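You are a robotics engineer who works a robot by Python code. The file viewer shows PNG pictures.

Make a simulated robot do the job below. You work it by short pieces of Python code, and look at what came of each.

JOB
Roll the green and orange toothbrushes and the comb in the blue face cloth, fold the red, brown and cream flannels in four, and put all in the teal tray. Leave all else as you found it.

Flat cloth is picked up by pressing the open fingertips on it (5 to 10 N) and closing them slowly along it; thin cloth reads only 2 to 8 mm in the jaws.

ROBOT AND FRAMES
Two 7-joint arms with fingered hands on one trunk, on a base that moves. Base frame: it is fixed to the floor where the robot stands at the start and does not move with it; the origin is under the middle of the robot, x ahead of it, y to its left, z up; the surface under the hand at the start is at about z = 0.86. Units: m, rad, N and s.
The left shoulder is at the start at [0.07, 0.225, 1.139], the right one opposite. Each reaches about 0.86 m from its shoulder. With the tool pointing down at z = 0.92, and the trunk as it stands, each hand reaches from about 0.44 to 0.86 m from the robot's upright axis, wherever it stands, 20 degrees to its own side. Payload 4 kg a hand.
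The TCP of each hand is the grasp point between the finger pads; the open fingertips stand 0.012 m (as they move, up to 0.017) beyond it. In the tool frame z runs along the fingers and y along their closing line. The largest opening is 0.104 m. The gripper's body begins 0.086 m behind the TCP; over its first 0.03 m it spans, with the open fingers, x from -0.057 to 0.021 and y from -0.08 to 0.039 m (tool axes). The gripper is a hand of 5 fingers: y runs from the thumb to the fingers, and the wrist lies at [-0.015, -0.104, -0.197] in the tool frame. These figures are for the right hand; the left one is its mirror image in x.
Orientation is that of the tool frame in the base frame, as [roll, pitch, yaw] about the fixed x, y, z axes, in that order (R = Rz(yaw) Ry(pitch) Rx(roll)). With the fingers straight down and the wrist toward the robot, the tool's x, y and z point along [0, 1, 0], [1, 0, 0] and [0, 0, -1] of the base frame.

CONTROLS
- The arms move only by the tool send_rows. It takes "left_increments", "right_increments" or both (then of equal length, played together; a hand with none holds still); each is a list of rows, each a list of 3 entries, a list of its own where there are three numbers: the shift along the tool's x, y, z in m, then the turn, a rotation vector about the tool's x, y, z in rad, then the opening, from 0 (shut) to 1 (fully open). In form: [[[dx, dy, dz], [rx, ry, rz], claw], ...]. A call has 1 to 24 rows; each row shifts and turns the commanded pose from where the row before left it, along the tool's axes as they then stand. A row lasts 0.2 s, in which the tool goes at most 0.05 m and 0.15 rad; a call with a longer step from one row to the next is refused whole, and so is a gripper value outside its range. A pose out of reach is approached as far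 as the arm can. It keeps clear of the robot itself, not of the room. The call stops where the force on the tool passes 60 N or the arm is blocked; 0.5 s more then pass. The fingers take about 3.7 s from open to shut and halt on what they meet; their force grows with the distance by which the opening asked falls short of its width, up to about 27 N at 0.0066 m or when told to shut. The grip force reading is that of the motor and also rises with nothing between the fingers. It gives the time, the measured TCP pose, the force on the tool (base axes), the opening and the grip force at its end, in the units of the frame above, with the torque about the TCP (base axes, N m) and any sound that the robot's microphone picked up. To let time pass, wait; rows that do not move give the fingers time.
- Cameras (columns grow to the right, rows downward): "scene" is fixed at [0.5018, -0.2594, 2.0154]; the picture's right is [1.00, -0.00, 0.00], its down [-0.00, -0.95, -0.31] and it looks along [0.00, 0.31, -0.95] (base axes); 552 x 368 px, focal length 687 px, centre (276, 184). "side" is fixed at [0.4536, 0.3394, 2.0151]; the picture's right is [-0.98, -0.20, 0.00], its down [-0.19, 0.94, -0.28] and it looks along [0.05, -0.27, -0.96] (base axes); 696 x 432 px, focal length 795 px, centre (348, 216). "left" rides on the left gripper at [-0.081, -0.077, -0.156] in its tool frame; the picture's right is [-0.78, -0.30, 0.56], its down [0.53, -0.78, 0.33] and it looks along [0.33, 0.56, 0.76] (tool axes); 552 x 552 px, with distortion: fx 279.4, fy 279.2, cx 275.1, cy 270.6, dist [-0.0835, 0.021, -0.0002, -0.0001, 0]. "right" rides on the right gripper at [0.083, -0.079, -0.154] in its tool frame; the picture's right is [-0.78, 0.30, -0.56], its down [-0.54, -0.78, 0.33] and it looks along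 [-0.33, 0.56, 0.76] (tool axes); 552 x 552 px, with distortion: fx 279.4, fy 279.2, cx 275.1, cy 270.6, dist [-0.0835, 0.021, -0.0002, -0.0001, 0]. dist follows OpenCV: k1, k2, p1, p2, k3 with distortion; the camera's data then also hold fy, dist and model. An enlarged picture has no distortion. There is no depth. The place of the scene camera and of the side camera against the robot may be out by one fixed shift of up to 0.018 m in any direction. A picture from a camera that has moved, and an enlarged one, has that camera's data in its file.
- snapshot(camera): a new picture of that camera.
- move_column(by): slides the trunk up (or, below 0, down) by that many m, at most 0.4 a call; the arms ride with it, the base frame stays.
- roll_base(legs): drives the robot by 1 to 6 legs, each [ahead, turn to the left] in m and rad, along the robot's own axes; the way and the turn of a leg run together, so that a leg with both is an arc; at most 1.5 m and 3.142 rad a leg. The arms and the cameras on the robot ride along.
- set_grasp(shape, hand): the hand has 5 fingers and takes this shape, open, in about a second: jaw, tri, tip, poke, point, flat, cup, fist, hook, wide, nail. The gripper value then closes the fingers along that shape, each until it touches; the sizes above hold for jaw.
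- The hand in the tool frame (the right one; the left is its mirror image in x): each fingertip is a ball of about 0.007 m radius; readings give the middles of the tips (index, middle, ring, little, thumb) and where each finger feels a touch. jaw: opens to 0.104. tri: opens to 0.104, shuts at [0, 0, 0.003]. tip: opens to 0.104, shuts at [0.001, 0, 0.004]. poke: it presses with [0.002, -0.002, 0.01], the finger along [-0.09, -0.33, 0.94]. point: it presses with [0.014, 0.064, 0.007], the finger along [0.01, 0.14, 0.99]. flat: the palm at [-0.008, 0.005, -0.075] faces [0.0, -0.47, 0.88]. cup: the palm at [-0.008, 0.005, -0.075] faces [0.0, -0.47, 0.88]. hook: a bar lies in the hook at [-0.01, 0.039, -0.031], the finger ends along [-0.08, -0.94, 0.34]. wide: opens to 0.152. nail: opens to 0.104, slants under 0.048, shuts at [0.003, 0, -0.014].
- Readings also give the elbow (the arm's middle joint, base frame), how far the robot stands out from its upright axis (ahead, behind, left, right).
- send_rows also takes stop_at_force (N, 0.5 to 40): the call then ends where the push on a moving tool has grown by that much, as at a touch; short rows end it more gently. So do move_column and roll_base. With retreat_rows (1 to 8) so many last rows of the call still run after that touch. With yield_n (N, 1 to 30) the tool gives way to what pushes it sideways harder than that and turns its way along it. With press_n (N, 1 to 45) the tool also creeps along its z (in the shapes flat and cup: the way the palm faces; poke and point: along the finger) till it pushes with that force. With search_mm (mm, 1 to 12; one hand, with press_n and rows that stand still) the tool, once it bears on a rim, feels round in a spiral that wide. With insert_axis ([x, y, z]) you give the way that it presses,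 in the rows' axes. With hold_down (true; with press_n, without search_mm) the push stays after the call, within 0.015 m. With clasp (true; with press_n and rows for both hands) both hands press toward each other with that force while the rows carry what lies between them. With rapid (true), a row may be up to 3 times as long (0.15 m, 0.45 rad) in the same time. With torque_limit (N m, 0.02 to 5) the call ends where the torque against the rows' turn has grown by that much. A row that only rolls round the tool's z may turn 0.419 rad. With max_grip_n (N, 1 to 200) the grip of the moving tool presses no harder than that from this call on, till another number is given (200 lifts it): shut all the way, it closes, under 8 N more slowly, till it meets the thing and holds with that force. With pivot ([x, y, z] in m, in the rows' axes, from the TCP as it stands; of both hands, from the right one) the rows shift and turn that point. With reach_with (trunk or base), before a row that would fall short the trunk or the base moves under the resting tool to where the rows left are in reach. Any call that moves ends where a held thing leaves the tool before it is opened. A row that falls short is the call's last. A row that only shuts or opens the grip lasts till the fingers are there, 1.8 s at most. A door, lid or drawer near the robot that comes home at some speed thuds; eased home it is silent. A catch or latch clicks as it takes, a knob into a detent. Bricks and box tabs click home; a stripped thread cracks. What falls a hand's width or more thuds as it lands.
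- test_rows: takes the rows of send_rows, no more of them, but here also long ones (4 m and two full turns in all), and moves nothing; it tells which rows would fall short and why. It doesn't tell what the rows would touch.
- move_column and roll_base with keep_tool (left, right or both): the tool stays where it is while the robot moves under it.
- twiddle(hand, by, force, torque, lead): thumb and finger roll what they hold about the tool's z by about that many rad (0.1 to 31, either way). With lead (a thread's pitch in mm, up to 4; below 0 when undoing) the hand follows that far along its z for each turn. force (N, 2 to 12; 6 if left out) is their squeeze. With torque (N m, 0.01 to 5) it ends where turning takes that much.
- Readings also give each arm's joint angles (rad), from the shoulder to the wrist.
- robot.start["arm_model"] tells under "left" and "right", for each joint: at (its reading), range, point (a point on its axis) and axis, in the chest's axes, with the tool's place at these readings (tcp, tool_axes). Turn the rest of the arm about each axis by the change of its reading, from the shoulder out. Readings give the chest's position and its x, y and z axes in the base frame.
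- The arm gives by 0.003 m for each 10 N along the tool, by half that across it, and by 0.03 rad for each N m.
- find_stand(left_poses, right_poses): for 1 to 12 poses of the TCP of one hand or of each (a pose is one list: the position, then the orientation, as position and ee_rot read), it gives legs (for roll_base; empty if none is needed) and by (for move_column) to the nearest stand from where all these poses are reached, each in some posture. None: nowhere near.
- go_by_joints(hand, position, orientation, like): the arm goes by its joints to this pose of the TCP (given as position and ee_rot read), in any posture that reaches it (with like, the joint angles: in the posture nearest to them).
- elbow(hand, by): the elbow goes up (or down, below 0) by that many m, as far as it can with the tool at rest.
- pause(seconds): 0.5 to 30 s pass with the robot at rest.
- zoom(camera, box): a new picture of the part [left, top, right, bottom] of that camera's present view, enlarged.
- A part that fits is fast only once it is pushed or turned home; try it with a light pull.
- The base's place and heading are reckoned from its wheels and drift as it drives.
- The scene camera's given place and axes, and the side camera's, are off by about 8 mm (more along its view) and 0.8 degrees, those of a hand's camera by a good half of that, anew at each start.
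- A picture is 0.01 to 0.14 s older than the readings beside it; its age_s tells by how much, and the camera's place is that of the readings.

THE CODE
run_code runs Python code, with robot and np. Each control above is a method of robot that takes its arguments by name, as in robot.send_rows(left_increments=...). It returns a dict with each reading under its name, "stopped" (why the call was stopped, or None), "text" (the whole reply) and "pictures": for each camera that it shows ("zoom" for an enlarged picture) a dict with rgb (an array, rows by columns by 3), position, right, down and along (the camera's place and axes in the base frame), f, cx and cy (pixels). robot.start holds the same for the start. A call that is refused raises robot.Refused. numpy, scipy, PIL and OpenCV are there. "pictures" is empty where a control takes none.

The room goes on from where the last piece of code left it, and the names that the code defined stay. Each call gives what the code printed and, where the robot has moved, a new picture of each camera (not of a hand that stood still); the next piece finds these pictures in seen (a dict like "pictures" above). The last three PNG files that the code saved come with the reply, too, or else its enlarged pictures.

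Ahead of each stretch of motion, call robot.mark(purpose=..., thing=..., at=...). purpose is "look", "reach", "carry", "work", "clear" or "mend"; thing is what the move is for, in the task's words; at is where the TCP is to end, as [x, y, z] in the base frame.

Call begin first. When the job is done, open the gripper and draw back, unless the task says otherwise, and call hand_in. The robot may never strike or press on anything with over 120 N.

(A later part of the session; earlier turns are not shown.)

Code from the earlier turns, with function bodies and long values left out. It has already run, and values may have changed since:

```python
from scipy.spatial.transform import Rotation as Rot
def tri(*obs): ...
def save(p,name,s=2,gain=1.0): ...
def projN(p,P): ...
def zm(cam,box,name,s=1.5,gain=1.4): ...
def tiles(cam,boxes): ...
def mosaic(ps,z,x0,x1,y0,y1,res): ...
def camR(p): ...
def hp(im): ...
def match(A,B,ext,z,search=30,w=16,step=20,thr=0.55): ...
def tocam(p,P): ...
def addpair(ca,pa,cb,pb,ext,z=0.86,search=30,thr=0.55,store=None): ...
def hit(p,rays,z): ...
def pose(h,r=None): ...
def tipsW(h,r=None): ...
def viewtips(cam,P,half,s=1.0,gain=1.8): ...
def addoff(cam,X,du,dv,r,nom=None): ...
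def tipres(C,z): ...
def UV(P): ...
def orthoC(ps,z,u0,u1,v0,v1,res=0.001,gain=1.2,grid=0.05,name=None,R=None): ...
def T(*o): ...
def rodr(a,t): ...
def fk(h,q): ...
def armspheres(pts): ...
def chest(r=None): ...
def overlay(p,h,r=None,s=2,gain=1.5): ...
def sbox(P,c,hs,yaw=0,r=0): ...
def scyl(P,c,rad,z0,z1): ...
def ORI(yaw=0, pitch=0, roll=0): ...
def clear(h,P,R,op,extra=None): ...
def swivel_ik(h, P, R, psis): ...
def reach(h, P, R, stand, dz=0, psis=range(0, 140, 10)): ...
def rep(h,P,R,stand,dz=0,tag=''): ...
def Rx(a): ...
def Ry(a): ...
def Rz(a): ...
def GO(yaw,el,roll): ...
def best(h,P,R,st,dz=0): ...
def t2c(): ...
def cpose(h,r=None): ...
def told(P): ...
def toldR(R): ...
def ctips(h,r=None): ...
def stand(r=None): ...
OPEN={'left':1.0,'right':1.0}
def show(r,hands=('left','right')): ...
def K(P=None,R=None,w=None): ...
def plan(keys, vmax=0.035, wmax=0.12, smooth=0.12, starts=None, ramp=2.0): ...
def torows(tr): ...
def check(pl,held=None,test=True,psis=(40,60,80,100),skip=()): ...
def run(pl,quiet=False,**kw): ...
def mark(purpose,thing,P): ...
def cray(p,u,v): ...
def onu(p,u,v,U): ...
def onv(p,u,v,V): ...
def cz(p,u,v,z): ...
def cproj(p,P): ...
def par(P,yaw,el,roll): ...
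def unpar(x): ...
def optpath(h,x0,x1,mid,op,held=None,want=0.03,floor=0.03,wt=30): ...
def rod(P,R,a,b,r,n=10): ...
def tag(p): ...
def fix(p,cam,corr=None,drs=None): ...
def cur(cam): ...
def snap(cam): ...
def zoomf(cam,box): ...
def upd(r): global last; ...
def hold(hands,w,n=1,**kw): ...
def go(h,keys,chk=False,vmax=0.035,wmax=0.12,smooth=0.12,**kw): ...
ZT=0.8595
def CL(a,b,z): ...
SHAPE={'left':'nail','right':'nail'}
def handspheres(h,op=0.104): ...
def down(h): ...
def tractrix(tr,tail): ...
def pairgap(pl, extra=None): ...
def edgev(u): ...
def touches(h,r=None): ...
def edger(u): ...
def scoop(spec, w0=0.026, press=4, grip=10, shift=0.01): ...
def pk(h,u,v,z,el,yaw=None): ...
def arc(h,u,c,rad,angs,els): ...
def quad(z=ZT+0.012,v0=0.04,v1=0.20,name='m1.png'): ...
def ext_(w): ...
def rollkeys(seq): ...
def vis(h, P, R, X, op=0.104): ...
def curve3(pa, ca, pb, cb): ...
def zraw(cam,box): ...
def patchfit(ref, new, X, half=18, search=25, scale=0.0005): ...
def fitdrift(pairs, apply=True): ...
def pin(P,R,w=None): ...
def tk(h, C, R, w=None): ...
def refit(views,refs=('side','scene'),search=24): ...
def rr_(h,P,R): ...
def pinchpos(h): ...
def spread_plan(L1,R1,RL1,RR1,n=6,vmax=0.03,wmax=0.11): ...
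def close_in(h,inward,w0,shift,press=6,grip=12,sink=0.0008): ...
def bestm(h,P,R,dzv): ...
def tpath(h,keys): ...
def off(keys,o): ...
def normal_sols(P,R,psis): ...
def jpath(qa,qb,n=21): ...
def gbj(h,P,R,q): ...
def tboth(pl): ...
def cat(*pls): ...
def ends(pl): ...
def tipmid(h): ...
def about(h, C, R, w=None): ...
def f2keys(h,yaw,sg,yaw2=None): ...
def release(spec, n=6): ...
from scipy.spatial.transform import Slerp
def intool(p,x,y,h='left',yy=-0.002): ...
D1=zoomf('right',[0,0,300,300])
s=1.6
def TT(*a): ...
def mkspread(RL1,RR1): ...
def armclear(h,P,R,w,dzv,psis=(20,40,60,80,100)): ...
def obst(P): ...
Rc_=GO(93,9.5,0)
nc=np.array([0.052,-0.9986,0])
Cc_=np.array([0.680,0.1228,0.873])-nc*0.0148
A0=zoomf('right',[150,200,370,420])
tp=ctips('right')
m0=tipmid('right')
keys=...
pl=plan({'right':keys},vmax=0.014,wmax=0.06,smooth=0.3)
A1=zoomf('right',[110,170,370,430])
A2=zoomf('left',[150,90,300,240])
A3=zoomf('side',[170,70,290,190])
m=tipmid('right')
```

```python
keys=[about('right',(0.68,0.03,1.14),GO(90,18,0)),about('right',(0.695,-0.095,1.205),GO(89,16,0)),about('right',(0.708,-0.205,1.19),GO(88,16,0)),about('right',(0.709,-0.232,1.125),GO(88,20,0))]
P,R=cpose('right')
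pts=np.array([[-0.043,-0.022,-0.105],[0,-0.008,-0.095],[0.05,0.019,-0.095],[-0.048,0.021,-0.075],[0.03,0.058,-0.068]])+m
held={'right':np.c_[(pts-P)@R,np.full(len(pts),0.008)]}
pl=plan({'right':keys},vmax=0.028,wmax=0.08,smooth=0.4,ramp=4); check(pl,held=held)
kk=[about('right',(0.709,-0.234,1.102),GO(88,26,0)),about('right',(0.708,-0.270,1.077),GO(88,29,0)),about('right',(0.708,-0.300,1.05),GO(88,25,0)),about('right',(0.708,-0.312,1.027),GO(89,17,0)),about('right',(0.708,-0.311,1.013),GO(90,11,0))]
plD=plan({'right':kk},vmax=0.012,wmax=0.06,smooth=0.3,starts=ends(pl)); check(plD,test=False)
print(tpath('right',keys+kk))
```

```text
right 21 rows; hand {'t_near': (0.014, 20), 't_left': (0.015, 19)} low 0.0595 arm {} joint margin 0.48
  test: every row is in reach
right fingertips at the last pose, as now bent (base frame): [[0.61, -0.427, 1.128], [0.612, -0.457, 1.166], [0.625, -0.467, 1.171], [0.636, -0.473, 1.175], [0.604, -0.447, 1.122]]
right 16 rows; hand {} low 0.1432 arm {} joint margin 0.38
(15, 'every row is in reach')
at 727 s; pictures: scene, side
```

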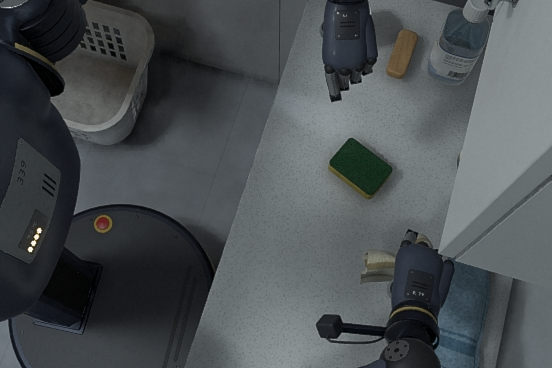

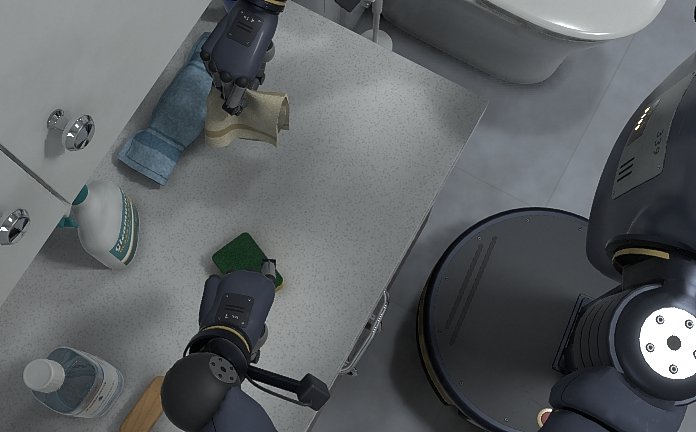

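```python
r=run(pl)
V1=zoomf('right',[60,200,360,500]); save(V1,'a1.png',1.6,1.9)
print(tipmid('right'))
```

```text
t 731.6 stopped: None
 right: P [ 0.7119 -0.2272  1.1108] yaw/el/roll 88.0 19.8 -0.0 F [0.9, 0.4, 0.5] w 0.008 g 14.4 elbow [ 0.42 -0.41  1.19]
[ 0.7092 -0.2323  1.125 ]
at 732 s; pictures: scene, right, side, a1.png
```

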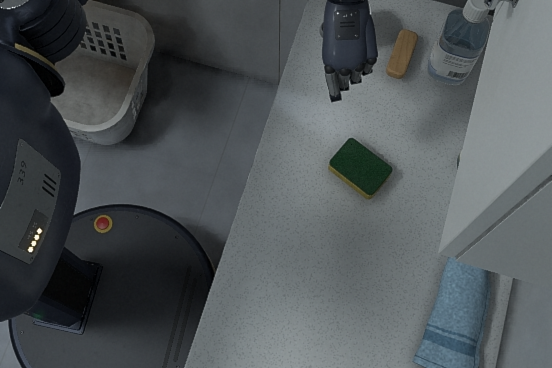

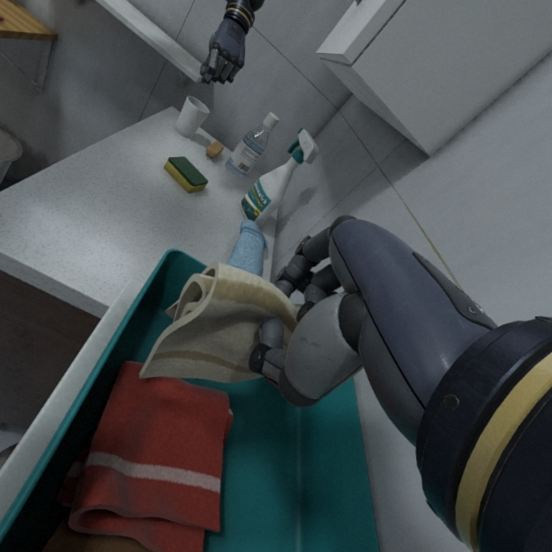

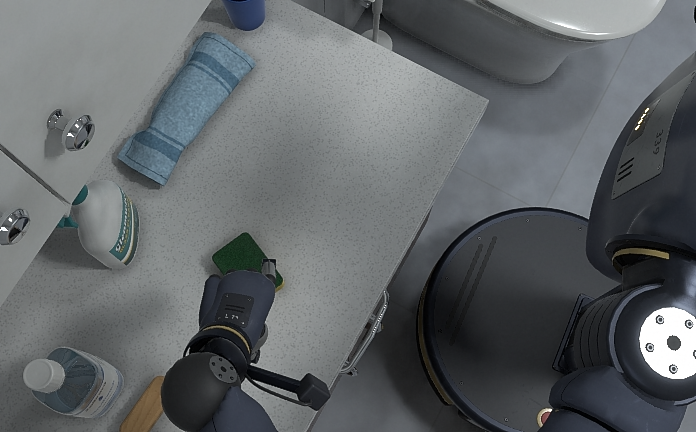

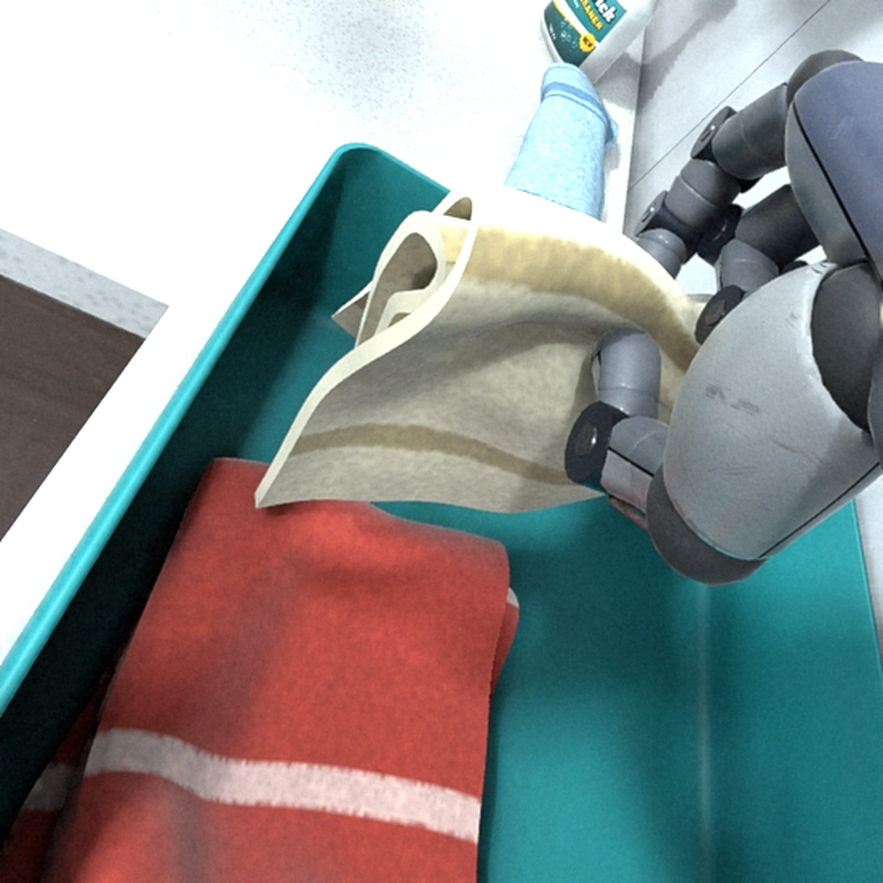

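```python
kk=[about('right',(0.709,-0.228,1.104),GO(88,27,0)),about('right',(0.708,-0.268,1.083),GO(88,29,0)),about('right',(0.708,-0.299,1.056),GO(88,26,0)),about('right',(0.708,-0.312,1.030),GO(89,17,0)),about('right',(0.708,-0.310,1.014),GO(90,11,0))]
plD=plan({'right':kk},vmax=0.012,wmax=0.06,smooth=0.3); check(plD)
r=run(plD)
V2=zoomf('right',[90,130,390,430]); save(V2,'a1.png',1.6,1.9)
```

```text
right 16 rows; hand {} low 0.1442 arm {} joint margin 0.38
  test: every row is in reach
right fingertips at the last pose, as now bent (base frame): [[0.585, -0.5, 1.015], [0.59, -0.524, 1.057], [0.604, -0.533, 1.063], [0.615, -0.538, 1.067], [0.579, -0.521, 1.013]]
t 735.5 stopped: None
 right: P [ 0.7105 -0.3074  0.9998] yaw/el/roll 89.7 11.3 0.1 F [0.9, -1.6, 1.7] w 0.008 g 14.2 elbow [ 0.42 -0.41  1.18]
at 736 s; pictures: scene, right, side, a1.png
```

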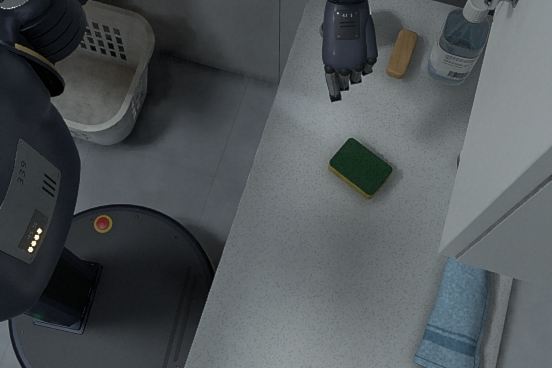

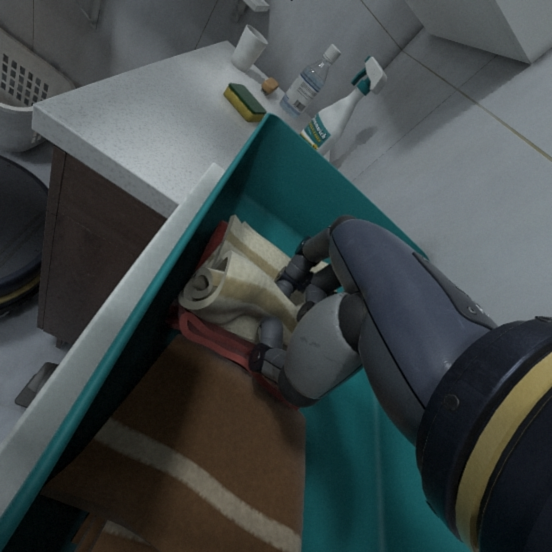

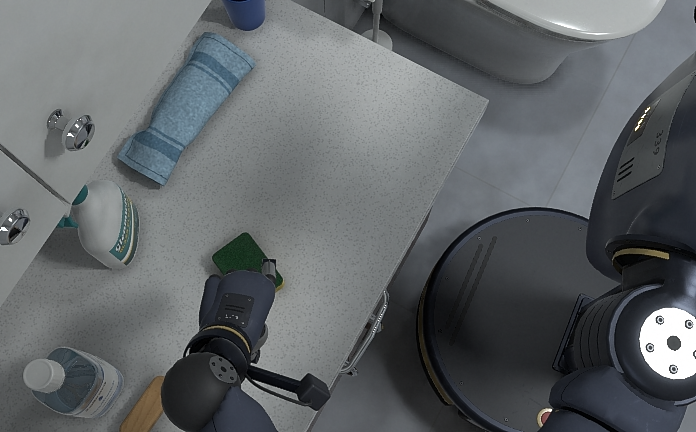

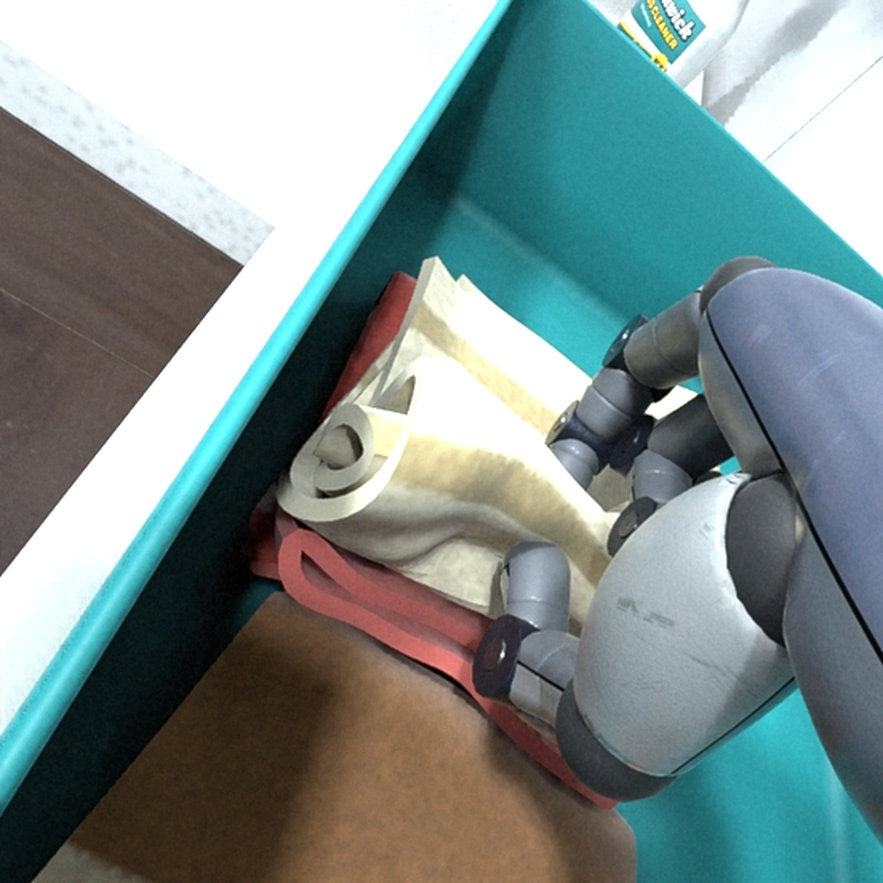

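```python
P,R=cpose('right'); o=np.array([0,-1.0,0])
pl0=plan({'right':[K(P+o*0.008+[0,0,0.001],GO(90,15,0))]},vmax=0.006,ramp=1)
P1=pl0['right'][-1][0]; R1=GO(90,15,0)
tr=[pl0['right'][-1]]+[(P1+o*0.021*i/6+[0,0,0.003*i/6],R1,0.044/0.104) for i in range(1,7)]
pl=cat(pl0,{'right':tr}); PR=tr[-1][0]
pl2=plan({'right':[K(PR+o*0.014+[0,0,0.02],GO(90,10,0),0.044),K(PR+o*0.012+[0,0,0.10],GO(84,0,0),0.044)]},vmax=0.018,wmax=0.06,starts=ends(pl))
full=cat(pl,pl2); check(full)
mark('clear','cream flannel',pl2['right'][-1][0])
r=run(full)
V3=zoomf('right',[90,130,390,430]); save(V3,'a1.png',1.6,1.8)
```

```text
right 17 rows; hand {} low 0.1397 arm {} joint margin 0.35
  test: every row is in reach
right fingertips at the last pose, as now bent (base frame): [[0.574, -0.536, 1.118], [0.58, -0.552, 1.163], [0.594, -0.561, 1.17], [0.604, -0.567, 1.174], [0.567, -0.556, 1.12]]
t 739.5 stopped: None
 right: P [ 0.7102 -0.3473  1.1033] yaw/el/roll 84.2 -0.2 -0.2 F [0.5, -0.6, -1.0] w 0.0441 g 0.0 elbow [ 0.41 -0.43  1.23]
at 740 s; pictures: scene, right, side, a1.png
```

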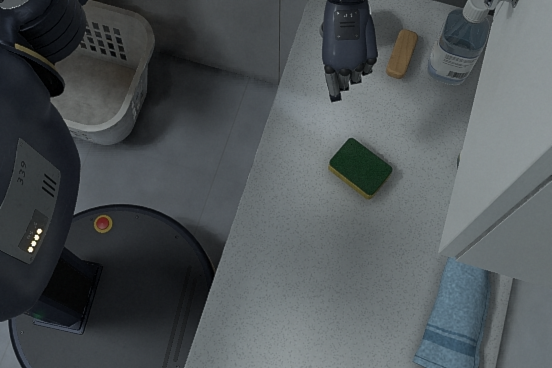

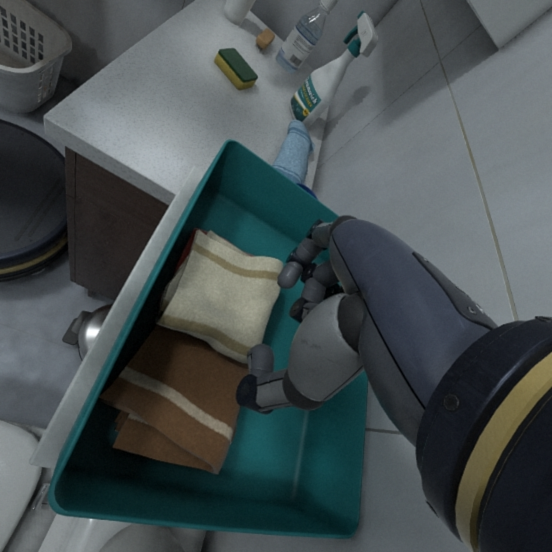

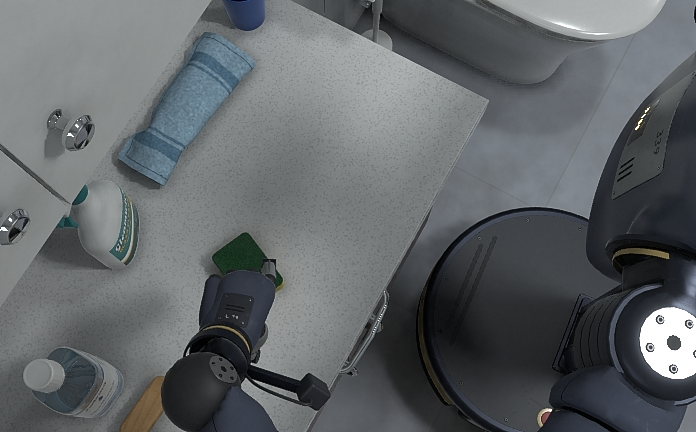

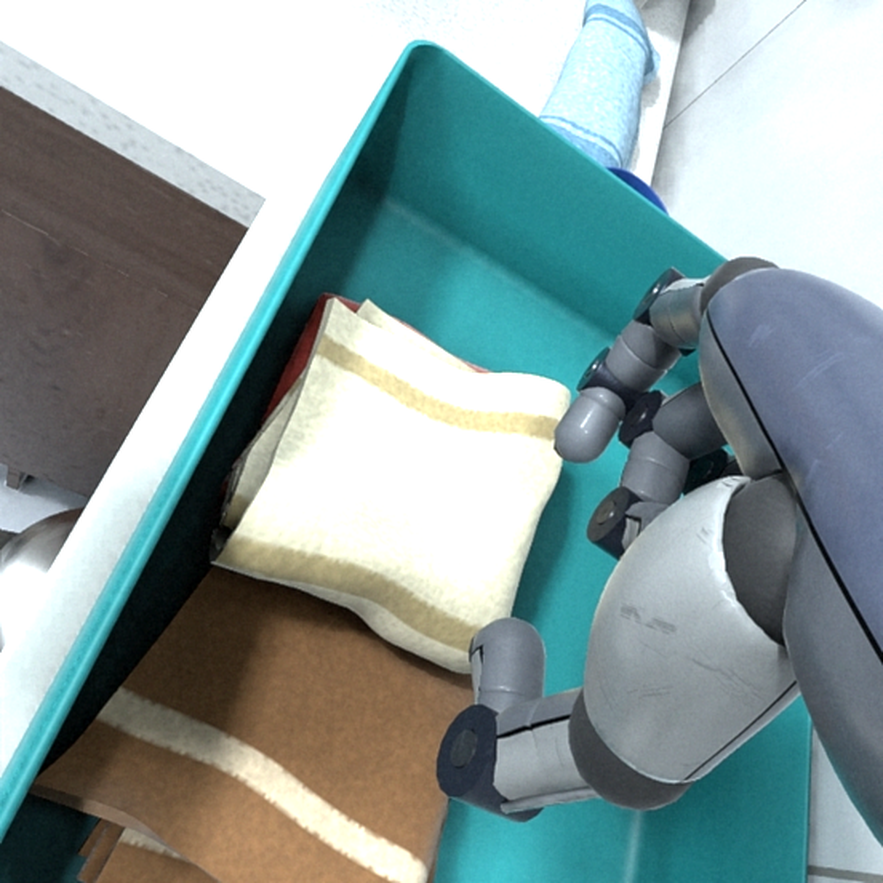

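```python
V4=zoomf('right',[80,210,330,490]); save(V4,'a1.png',1.6,1.35)
Vf=fix(tag(robot.snapshot(camera='right')['pictures']['right']),'right')
orthoC(Vf,1.0,0.61,0.90,-0.50,-0.12,res=0.00045,grid=0.02,gain=1.4,name='a2.png')
Y1=zoomf('side',[110,25,270,195]); 
orthoC(Y1,0.88,0.72,0.88,-0.02,0.31,res=0.00035,grid=0.02,gain=1.4,name='a3.png')
```

```text
at 740 s; pictures: a1.png, a2.png, a3.png
```

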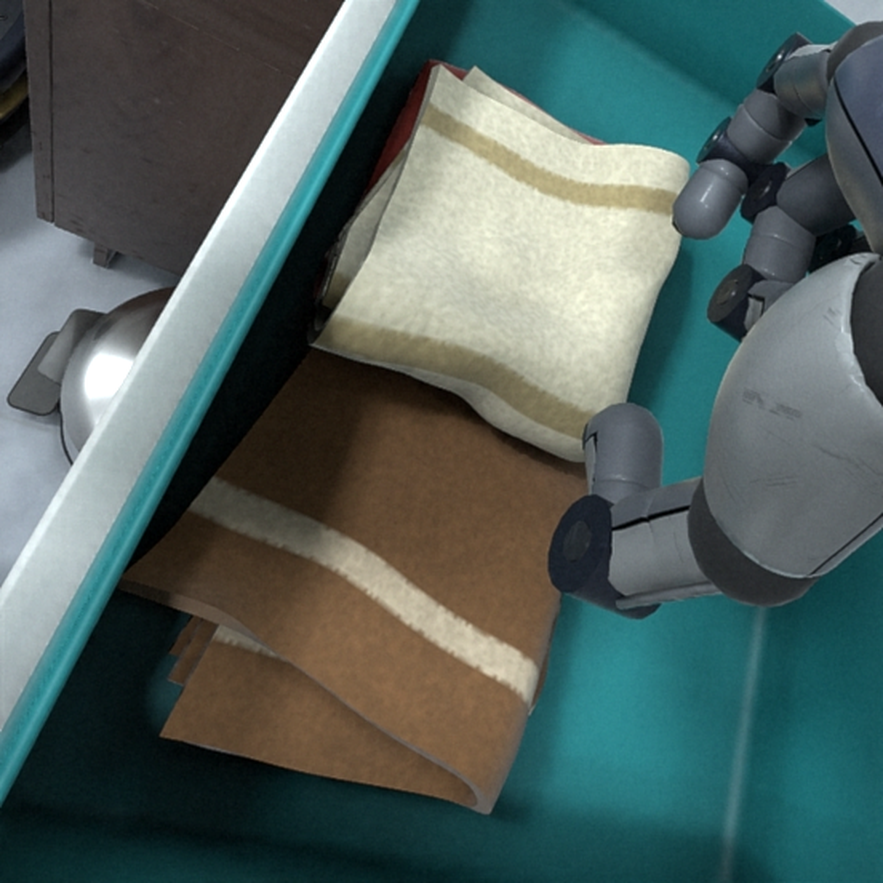

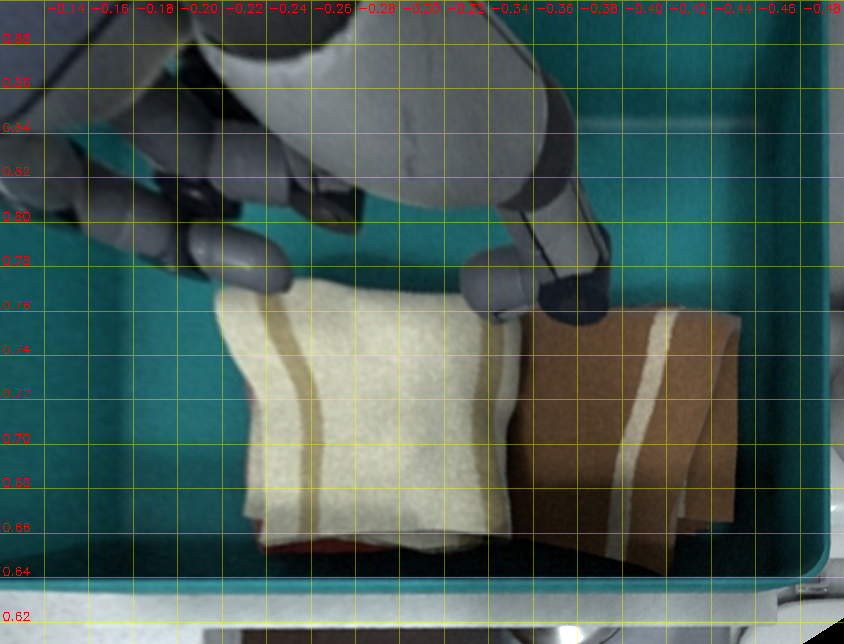

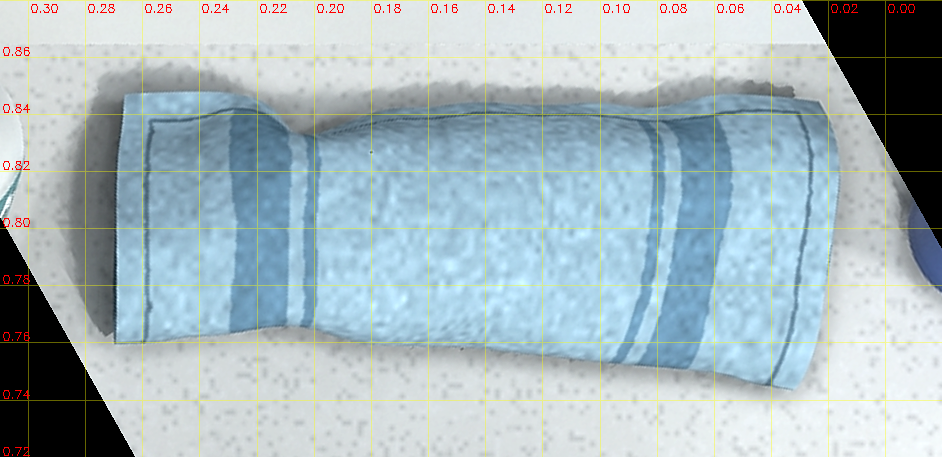

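```python
save(D1,'a1.png',1.6,1.3)
Y2=zoomf('side',[110,120,200,195]); save(Y2,'a2.png',1.6,1.6)
Y3=zoomf('scene',[400,278,510,368]); save(Y3,'a3.png',1.6,1.7)
for dzv in (0.13,0.08,0.04):
    print(dzv,[bestm('right',P_,GO(y_,e_,0),dzv) for P_,y_,e_ in (((0.80,0.16,0.873),2,0),((0.80,0.16,0.96),2,0),((0.79,0.10,1.02),0,0),((0.79,-0.02,1.11),0,0),((0.80,-0.2,1.13),0,5),((0.815,-0.31,0.993),0,8))])
```

```text
0.13 [-9, np.float64(0.17), np.float64(0.45), np.float64(0.8), np.float64(0.79), np.float64(1.16)]
0.08 [np.float64(0.11), np.float64(0.21), np.float64(0.46), np.float64(0.77), np.float64(0.73), np.float64(1.08)]
0.04 [np.float64(0.18), np.float64(0.22), np.float64(0.46), np.float64(0.72), np.float64(0.71), np.float64(1.02)]
at 740 s; pictures: a1.png, a2.png, a3.png
```

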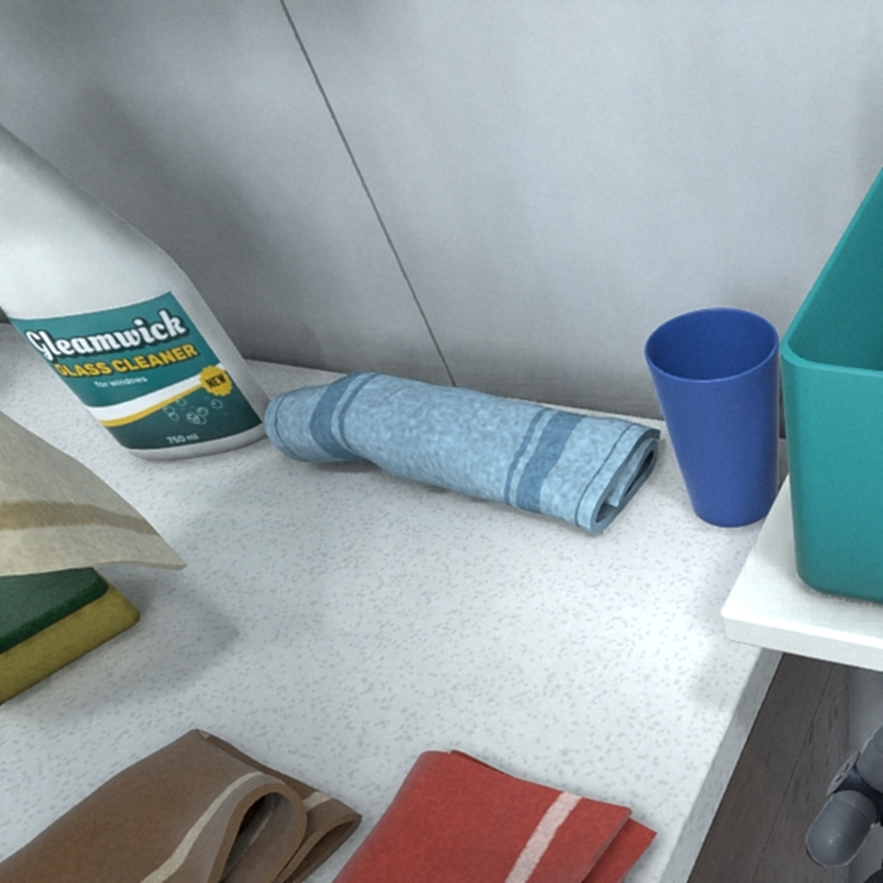

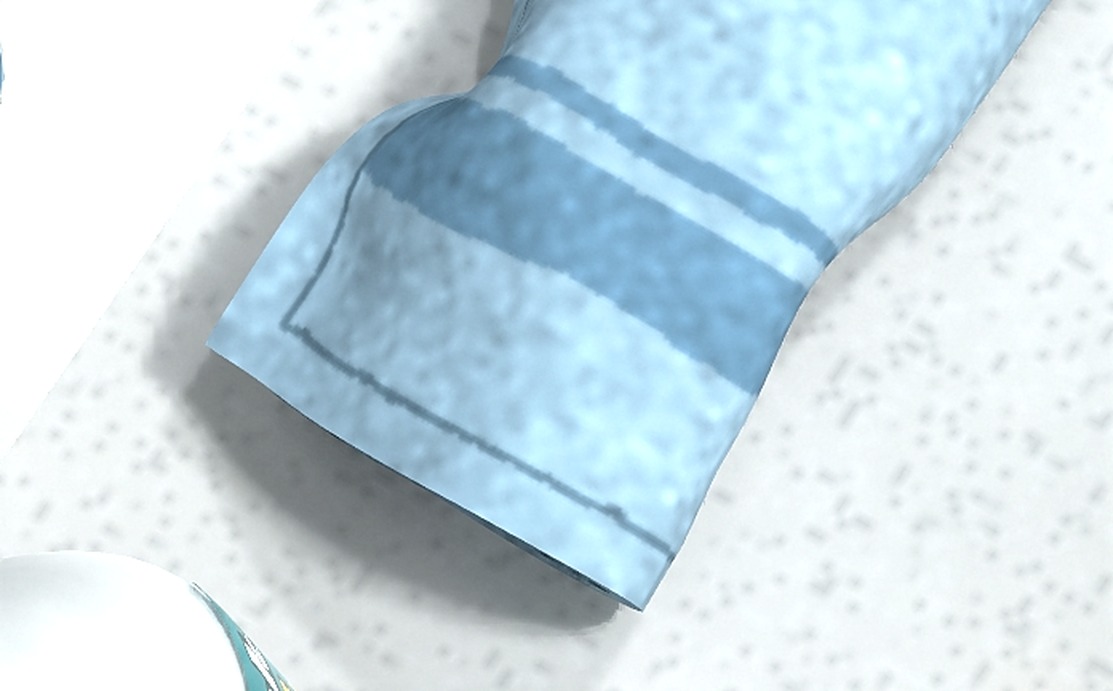

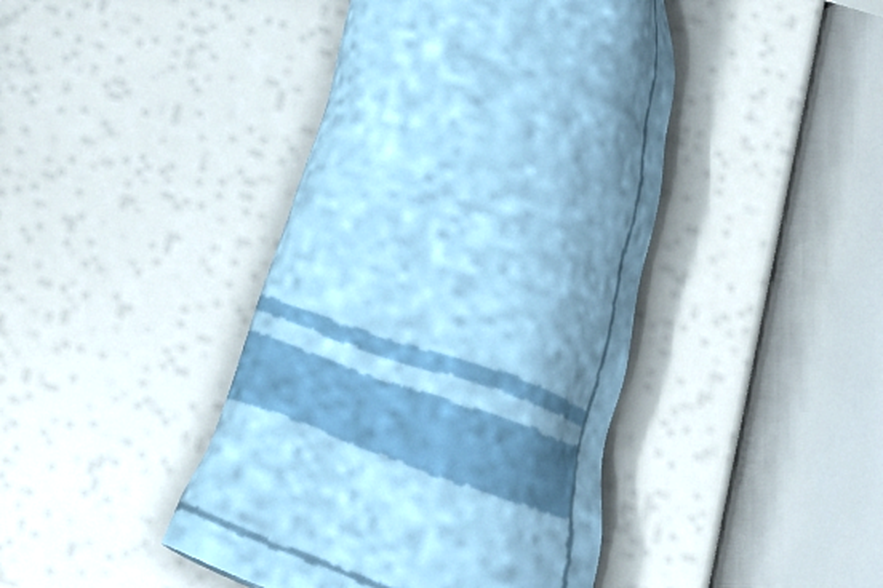

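```python
keys=[K((0.73,-0.20,1.125),GO(52,0,0),0.07),K((0.765,-0.02,1.10),GO(14,2,0),0.09),K((0.78,0.07,1.05),GO(3,3,0),0.094)]
pl=plan({'right':keys},vmax=0.04,wmax=0.12,smooth=0.4); check(pl)
SHAPE['right']='jaw'
print(armclear('right',(0.78,0.07,1.05),GO(3,3,0),0.104,0.13)); print(armclear('right',(0.78,0.07,0.98),GO(3,3,0),0.104,0.06))
print(armclear('right',(0.80,0.148,0.93),GO(2,3,0),0.094,0.06)); print(armclear('right',(0.80,0.148,0.874),GO(2,3,0),0.094,0.06))
print(armclear('right',(0.813,-0.32,0.993),GO(0,8,0),0.06,0.06))
SHAPE['right']='nail'
print(armclear('left',cpose('left')[0]-[0,0,0.07],cpose('left')[1],0.04,0.06))
```

```text
right 15 rows; hand {'cab': (0.018, 15)} low 0.1941 arm {} joint margin 0.47
  test: every row is in reach
right fingertips at the last pose, as now bent (base frame): [[0.793, -0.177, 1.065], [0.757, -0.178, 1.097], [0.75, -0.192, 1.105], [0.746, -0.202, 1.111], [0.736, -0.161, 1.063]]
({'wall': 0.022, 'cab': 0.018}, [(20, 0.28, {}), (40, 0.43, {}), (60, 0.54, {}), (80, 0.6, {}), (100, 0.6, {})])
({'wall': 0.022}, [(20, 0.28, {}), (40, 0.43, {}), (60, 0.54, {}), (80, 0.6, {}), (100, 0.6, {})])
({'wall': 0.006}, [(20, 0.1, {}), (40, 0.19, {}), (60, 0.26, {}), (80, 0.29, {}), (100, 0.28, {})])
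({'wall': 0.006}, [(20, 0.09, {}), (40, 0.17, {}), (60, 0.23, {}), (80, 0.25, {}), (100, 0.24, {})])
({'wall': 0.009, 'shelf': 0.021, 't_far': 0.006}, [(20, 0.61, {'t_near': 0.037}), (40, 0.72, {}), (60, 0.88, {}), (80, 1.06, {}), (100, 0.72, {})])
({}, [(20, -0.13, {}), (40, 0.16, {}), (60, 0.45, {}), (80, 0.64, {}), (100, 0.23, {})])
at 740 s; pictures: scene, side
```

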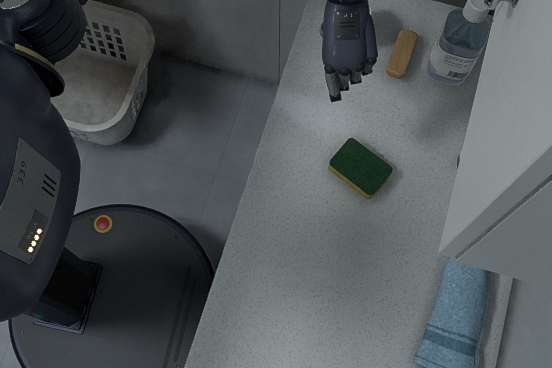

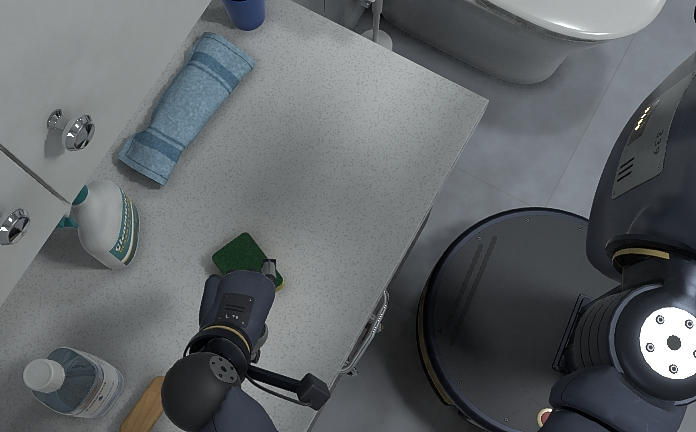

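```python
mark('reach','blue face cloth roll',(0.80,0.148,0.873))
r=run(pl)
r=upd(robot.set_grasp(shape='jaw',hand='right')); SHAPE['right']='jaw'; OPEN['right']=1.0
r=upd(robot.move_column(by=-0.07)); st,dz=stand(); print(dz); show(r,['right','left'])
Z1=fix(tag(robot.snapshot(camera='right')['pictures']['right']),'right'); save(Z1,'a1.png',1.6,1.6)
```

```text
t 743.0 stopped: None
 right: P [0.7799 0.0694 1.0493] yaw/el/roll 2.9 2.9 -0.1 F [-0.2, -1.1, 1.3] w 0.0958 g 0.1 elbow [ 0.5  -0.21  1.2 ]
0.06130000000000013
t 745.6 stopped: None
 right: P [0.7797 0.0702 0.9806] yaw/el/roll 3.1 3.1 -0.1 F [0.4, -1.2, 0.8] w 0.0965 g 0.0 elbow [ 0.5  -0.21  1.13]
 left: P [0.5002 0.3803 0.9913] yaw/el/roll -70.2 0.3 0.2 F [0.6, 0.7, 2.4] w 0.0407 g 0.1 elbow [0.18 0.58 1.21]
at 746 s; pictures: scene, right, left, side, a1.png
```

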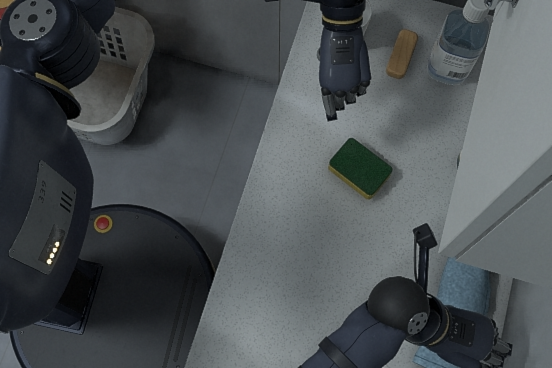

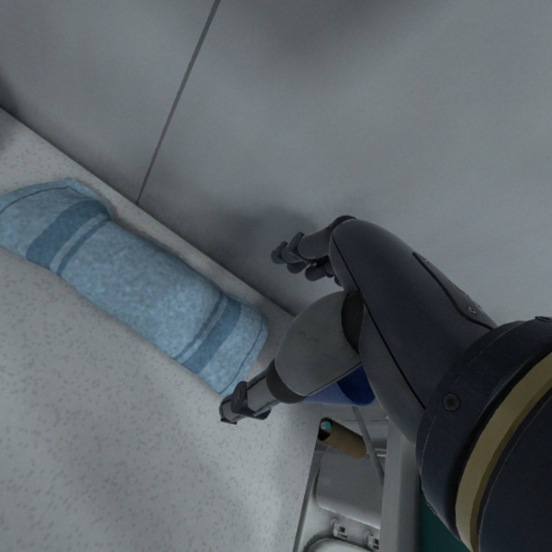

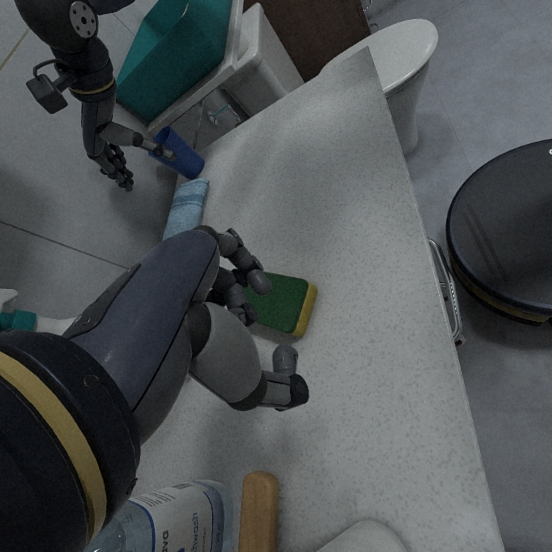

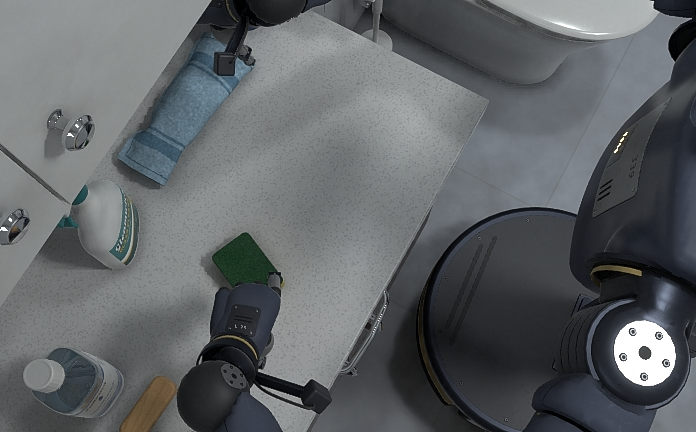

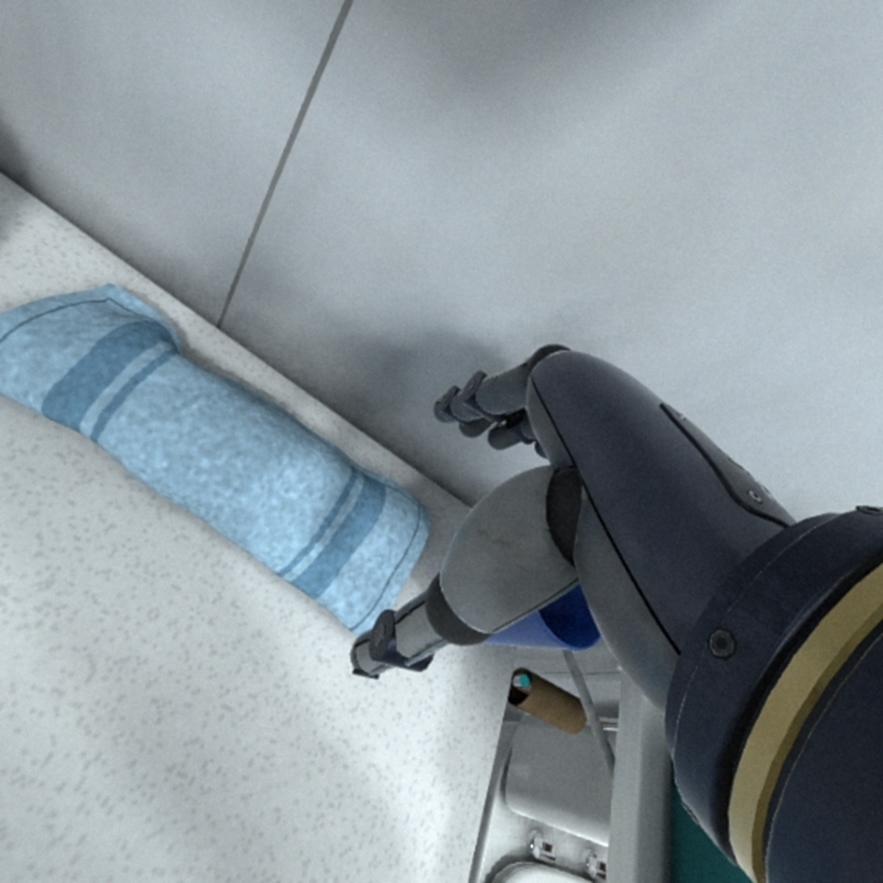

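```python
print('counter back',cz(Z1,220/s,328/s,ZT).round(4),cz(Z1,400/s,458/s,ZT).round(4))
print('roll near',cz(Z1,150/s,488/s,0.872).round(4),cz(Z1,220/s,535/s,0.872).round(4))
OPEN['right']=0.094/0.104
Rj=GO(2,3,0); Pj=np.array([0.799,0.149,0.8745])
keys=[K(Pj+[-0.002,-0.005,0.055],Rj,0.094),K(Pj+[0,0,0.02],Rj,0.094)]
pl=plan({'right':keys},vmax=0.025,smooth=0.3); check(pl)
r=run(pl,stop_at_force=None) if False else run(pl)
print(ctips('right'))
Z2=zoomf('side',[130,40,270,190]); save(Z2,'a1.png',1.6,1.6)
Z3=zoomf('right',[100,180,400,480]); save(Z3,'a2.png',1.6,1.6)
```

```text
counter back [0.8804 0.2094 0.8595] [0.8794 0.0507 0.8595]
roll near [0.7616 0.1742 0.872 ] [0.759  0.1303 0.872 ]
right 8 rows; hand {'wall': (0.007, 8)} low 0.0201 arm {} joint margin 0.27
  test: every row is in reach
right fingertips at the last pose, as now bent (base frame): [[0.864, -0.111, 0.894], [0.861, -0.128, 0.893], [0.858, -0.143, 0.897], [0.85, -0.158, 0.915], [0.751, -0.085, 0.89]]
t 750.8 stopped: None
 right: P [0.7989 0.1496 0.8941] yaw/el/roll 2.1 2.7 -0.1 F [0.7, -1.7, 0.5] w 0.0931 g 0.1 elbow [ 0.49 -0.11  1.12]
[[0.8529 0.1573 0.8926]
 [0.8533 0.141  0.8928]
 [0.8545 0.1244 0.8965]
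 [0.8539 0.1086 0.9149]
 [0.7436 0.1475 0.8889]]
at 751 s; pictures: scene, right, side, a1.png, a2.png
```

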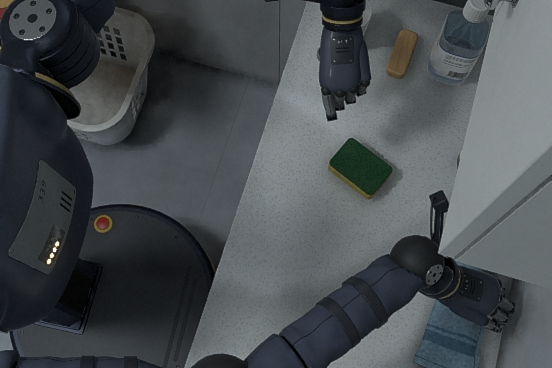

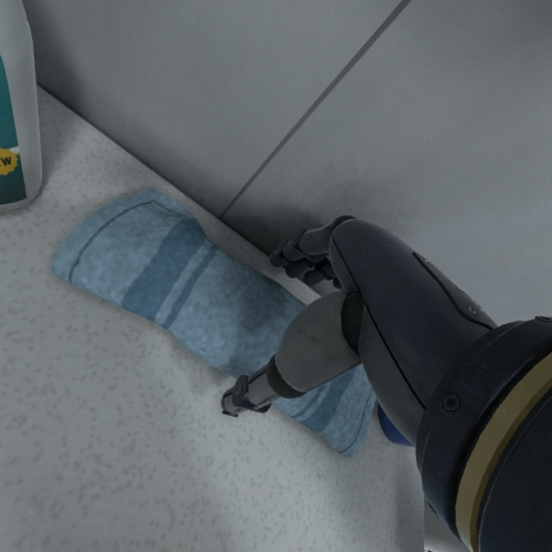

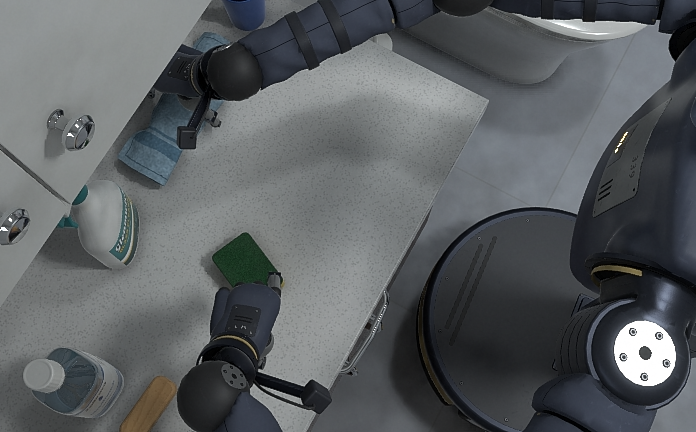

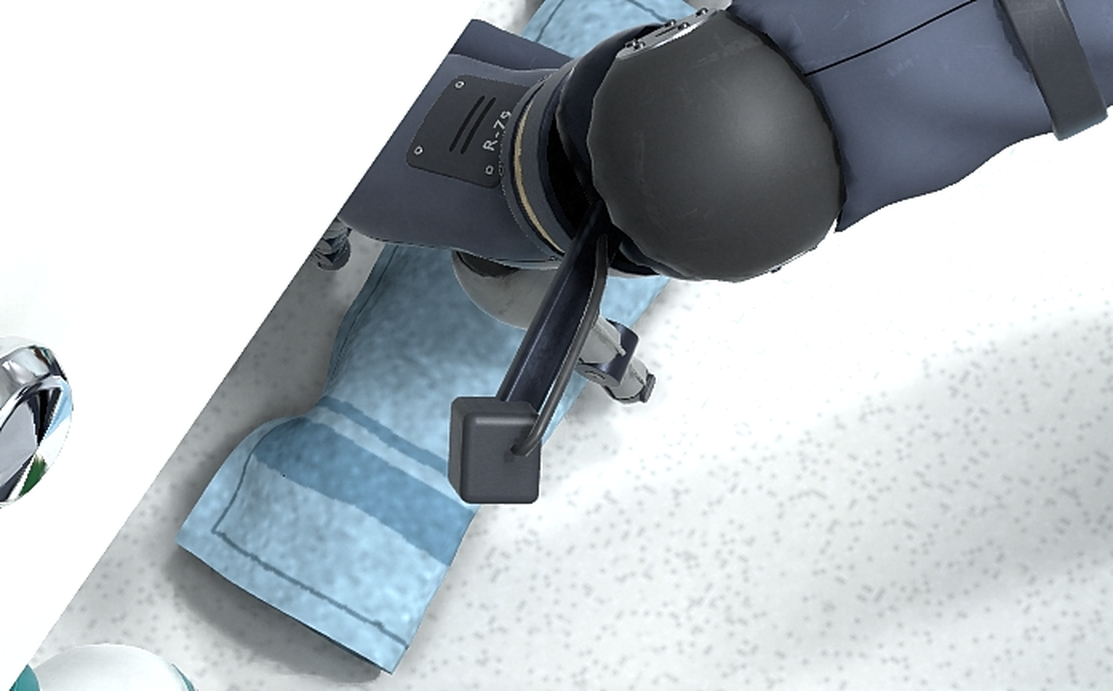

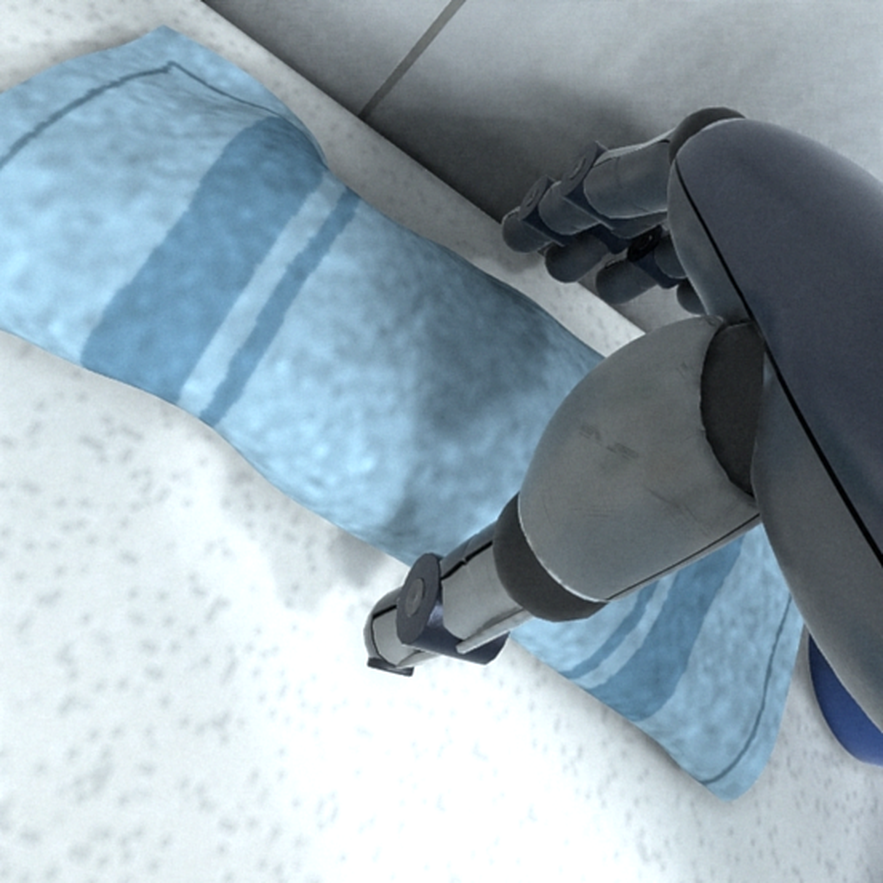

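```python
Pj=np.array([0.8025,0.149,0.8738])
pl=plan({'right':[K(Pj+[0,0,0.012],Rj,0.094),K(Pj,Rj,0.094)]},vmax=0.006,smooth=0.1,ramp=1)
r=run(pl,stop_at_force=8)
if not r['stopped']:
    P,R=cpose('right'); tr=[(P,R,OPEN['right'])]
    sl=Slerp([0,1],Rot.from_matrix([R,GO(2,0.5,0)])); n=12
    for i in range(1,n+1):
        t=i/n; tr.append((P+np.array([-0.005*t,0,-0.0013*t]),sl(t).as_matrix(),(0.094+(0.036-0.094)*t)/0.104))
    tr+= [tr[-1]]*2
    r=run({'right':tr},max_grip_n=6); touches('right'); print(ctips('right'))
Z2=zoomf('side',[110,30,270,200]); save(Z2,'a1.png',1.6,1.6)
Z3=zoomf('right',[50,130,400,480]); save(Z3,'a2.png',1.6,1.6)
```

```text
t 752.1 stopped: None
 right: P [0.8028 0.1485 0.8734] yaw/el/roll 2.0 3.2 -0.0 F [0.9, -0.5, 0.8] w 0.0931 g 0.1 elbow [ 0.48 -0.1   1.11]
t 755.3 stopped: None
 right: P [0.7975 0.1479 0.8712] yaw/el/roll 2.1 0.4 0.3 F [1.8, 0.0, -0.1] w 0.035 g 2.6 elbow [ 0.48 -0.1   1.12]
[[0.819  0.1548 0.8685]
 [0.8217 0.1381 0.8681]
 [0.8183 0.122  0.8708]
 [0.8215 0.1053 0.8828]
 [0.7753 0.1485 0.8689]]
at 756 s; pictures: scene, right, side, a1.png, a2.png
```

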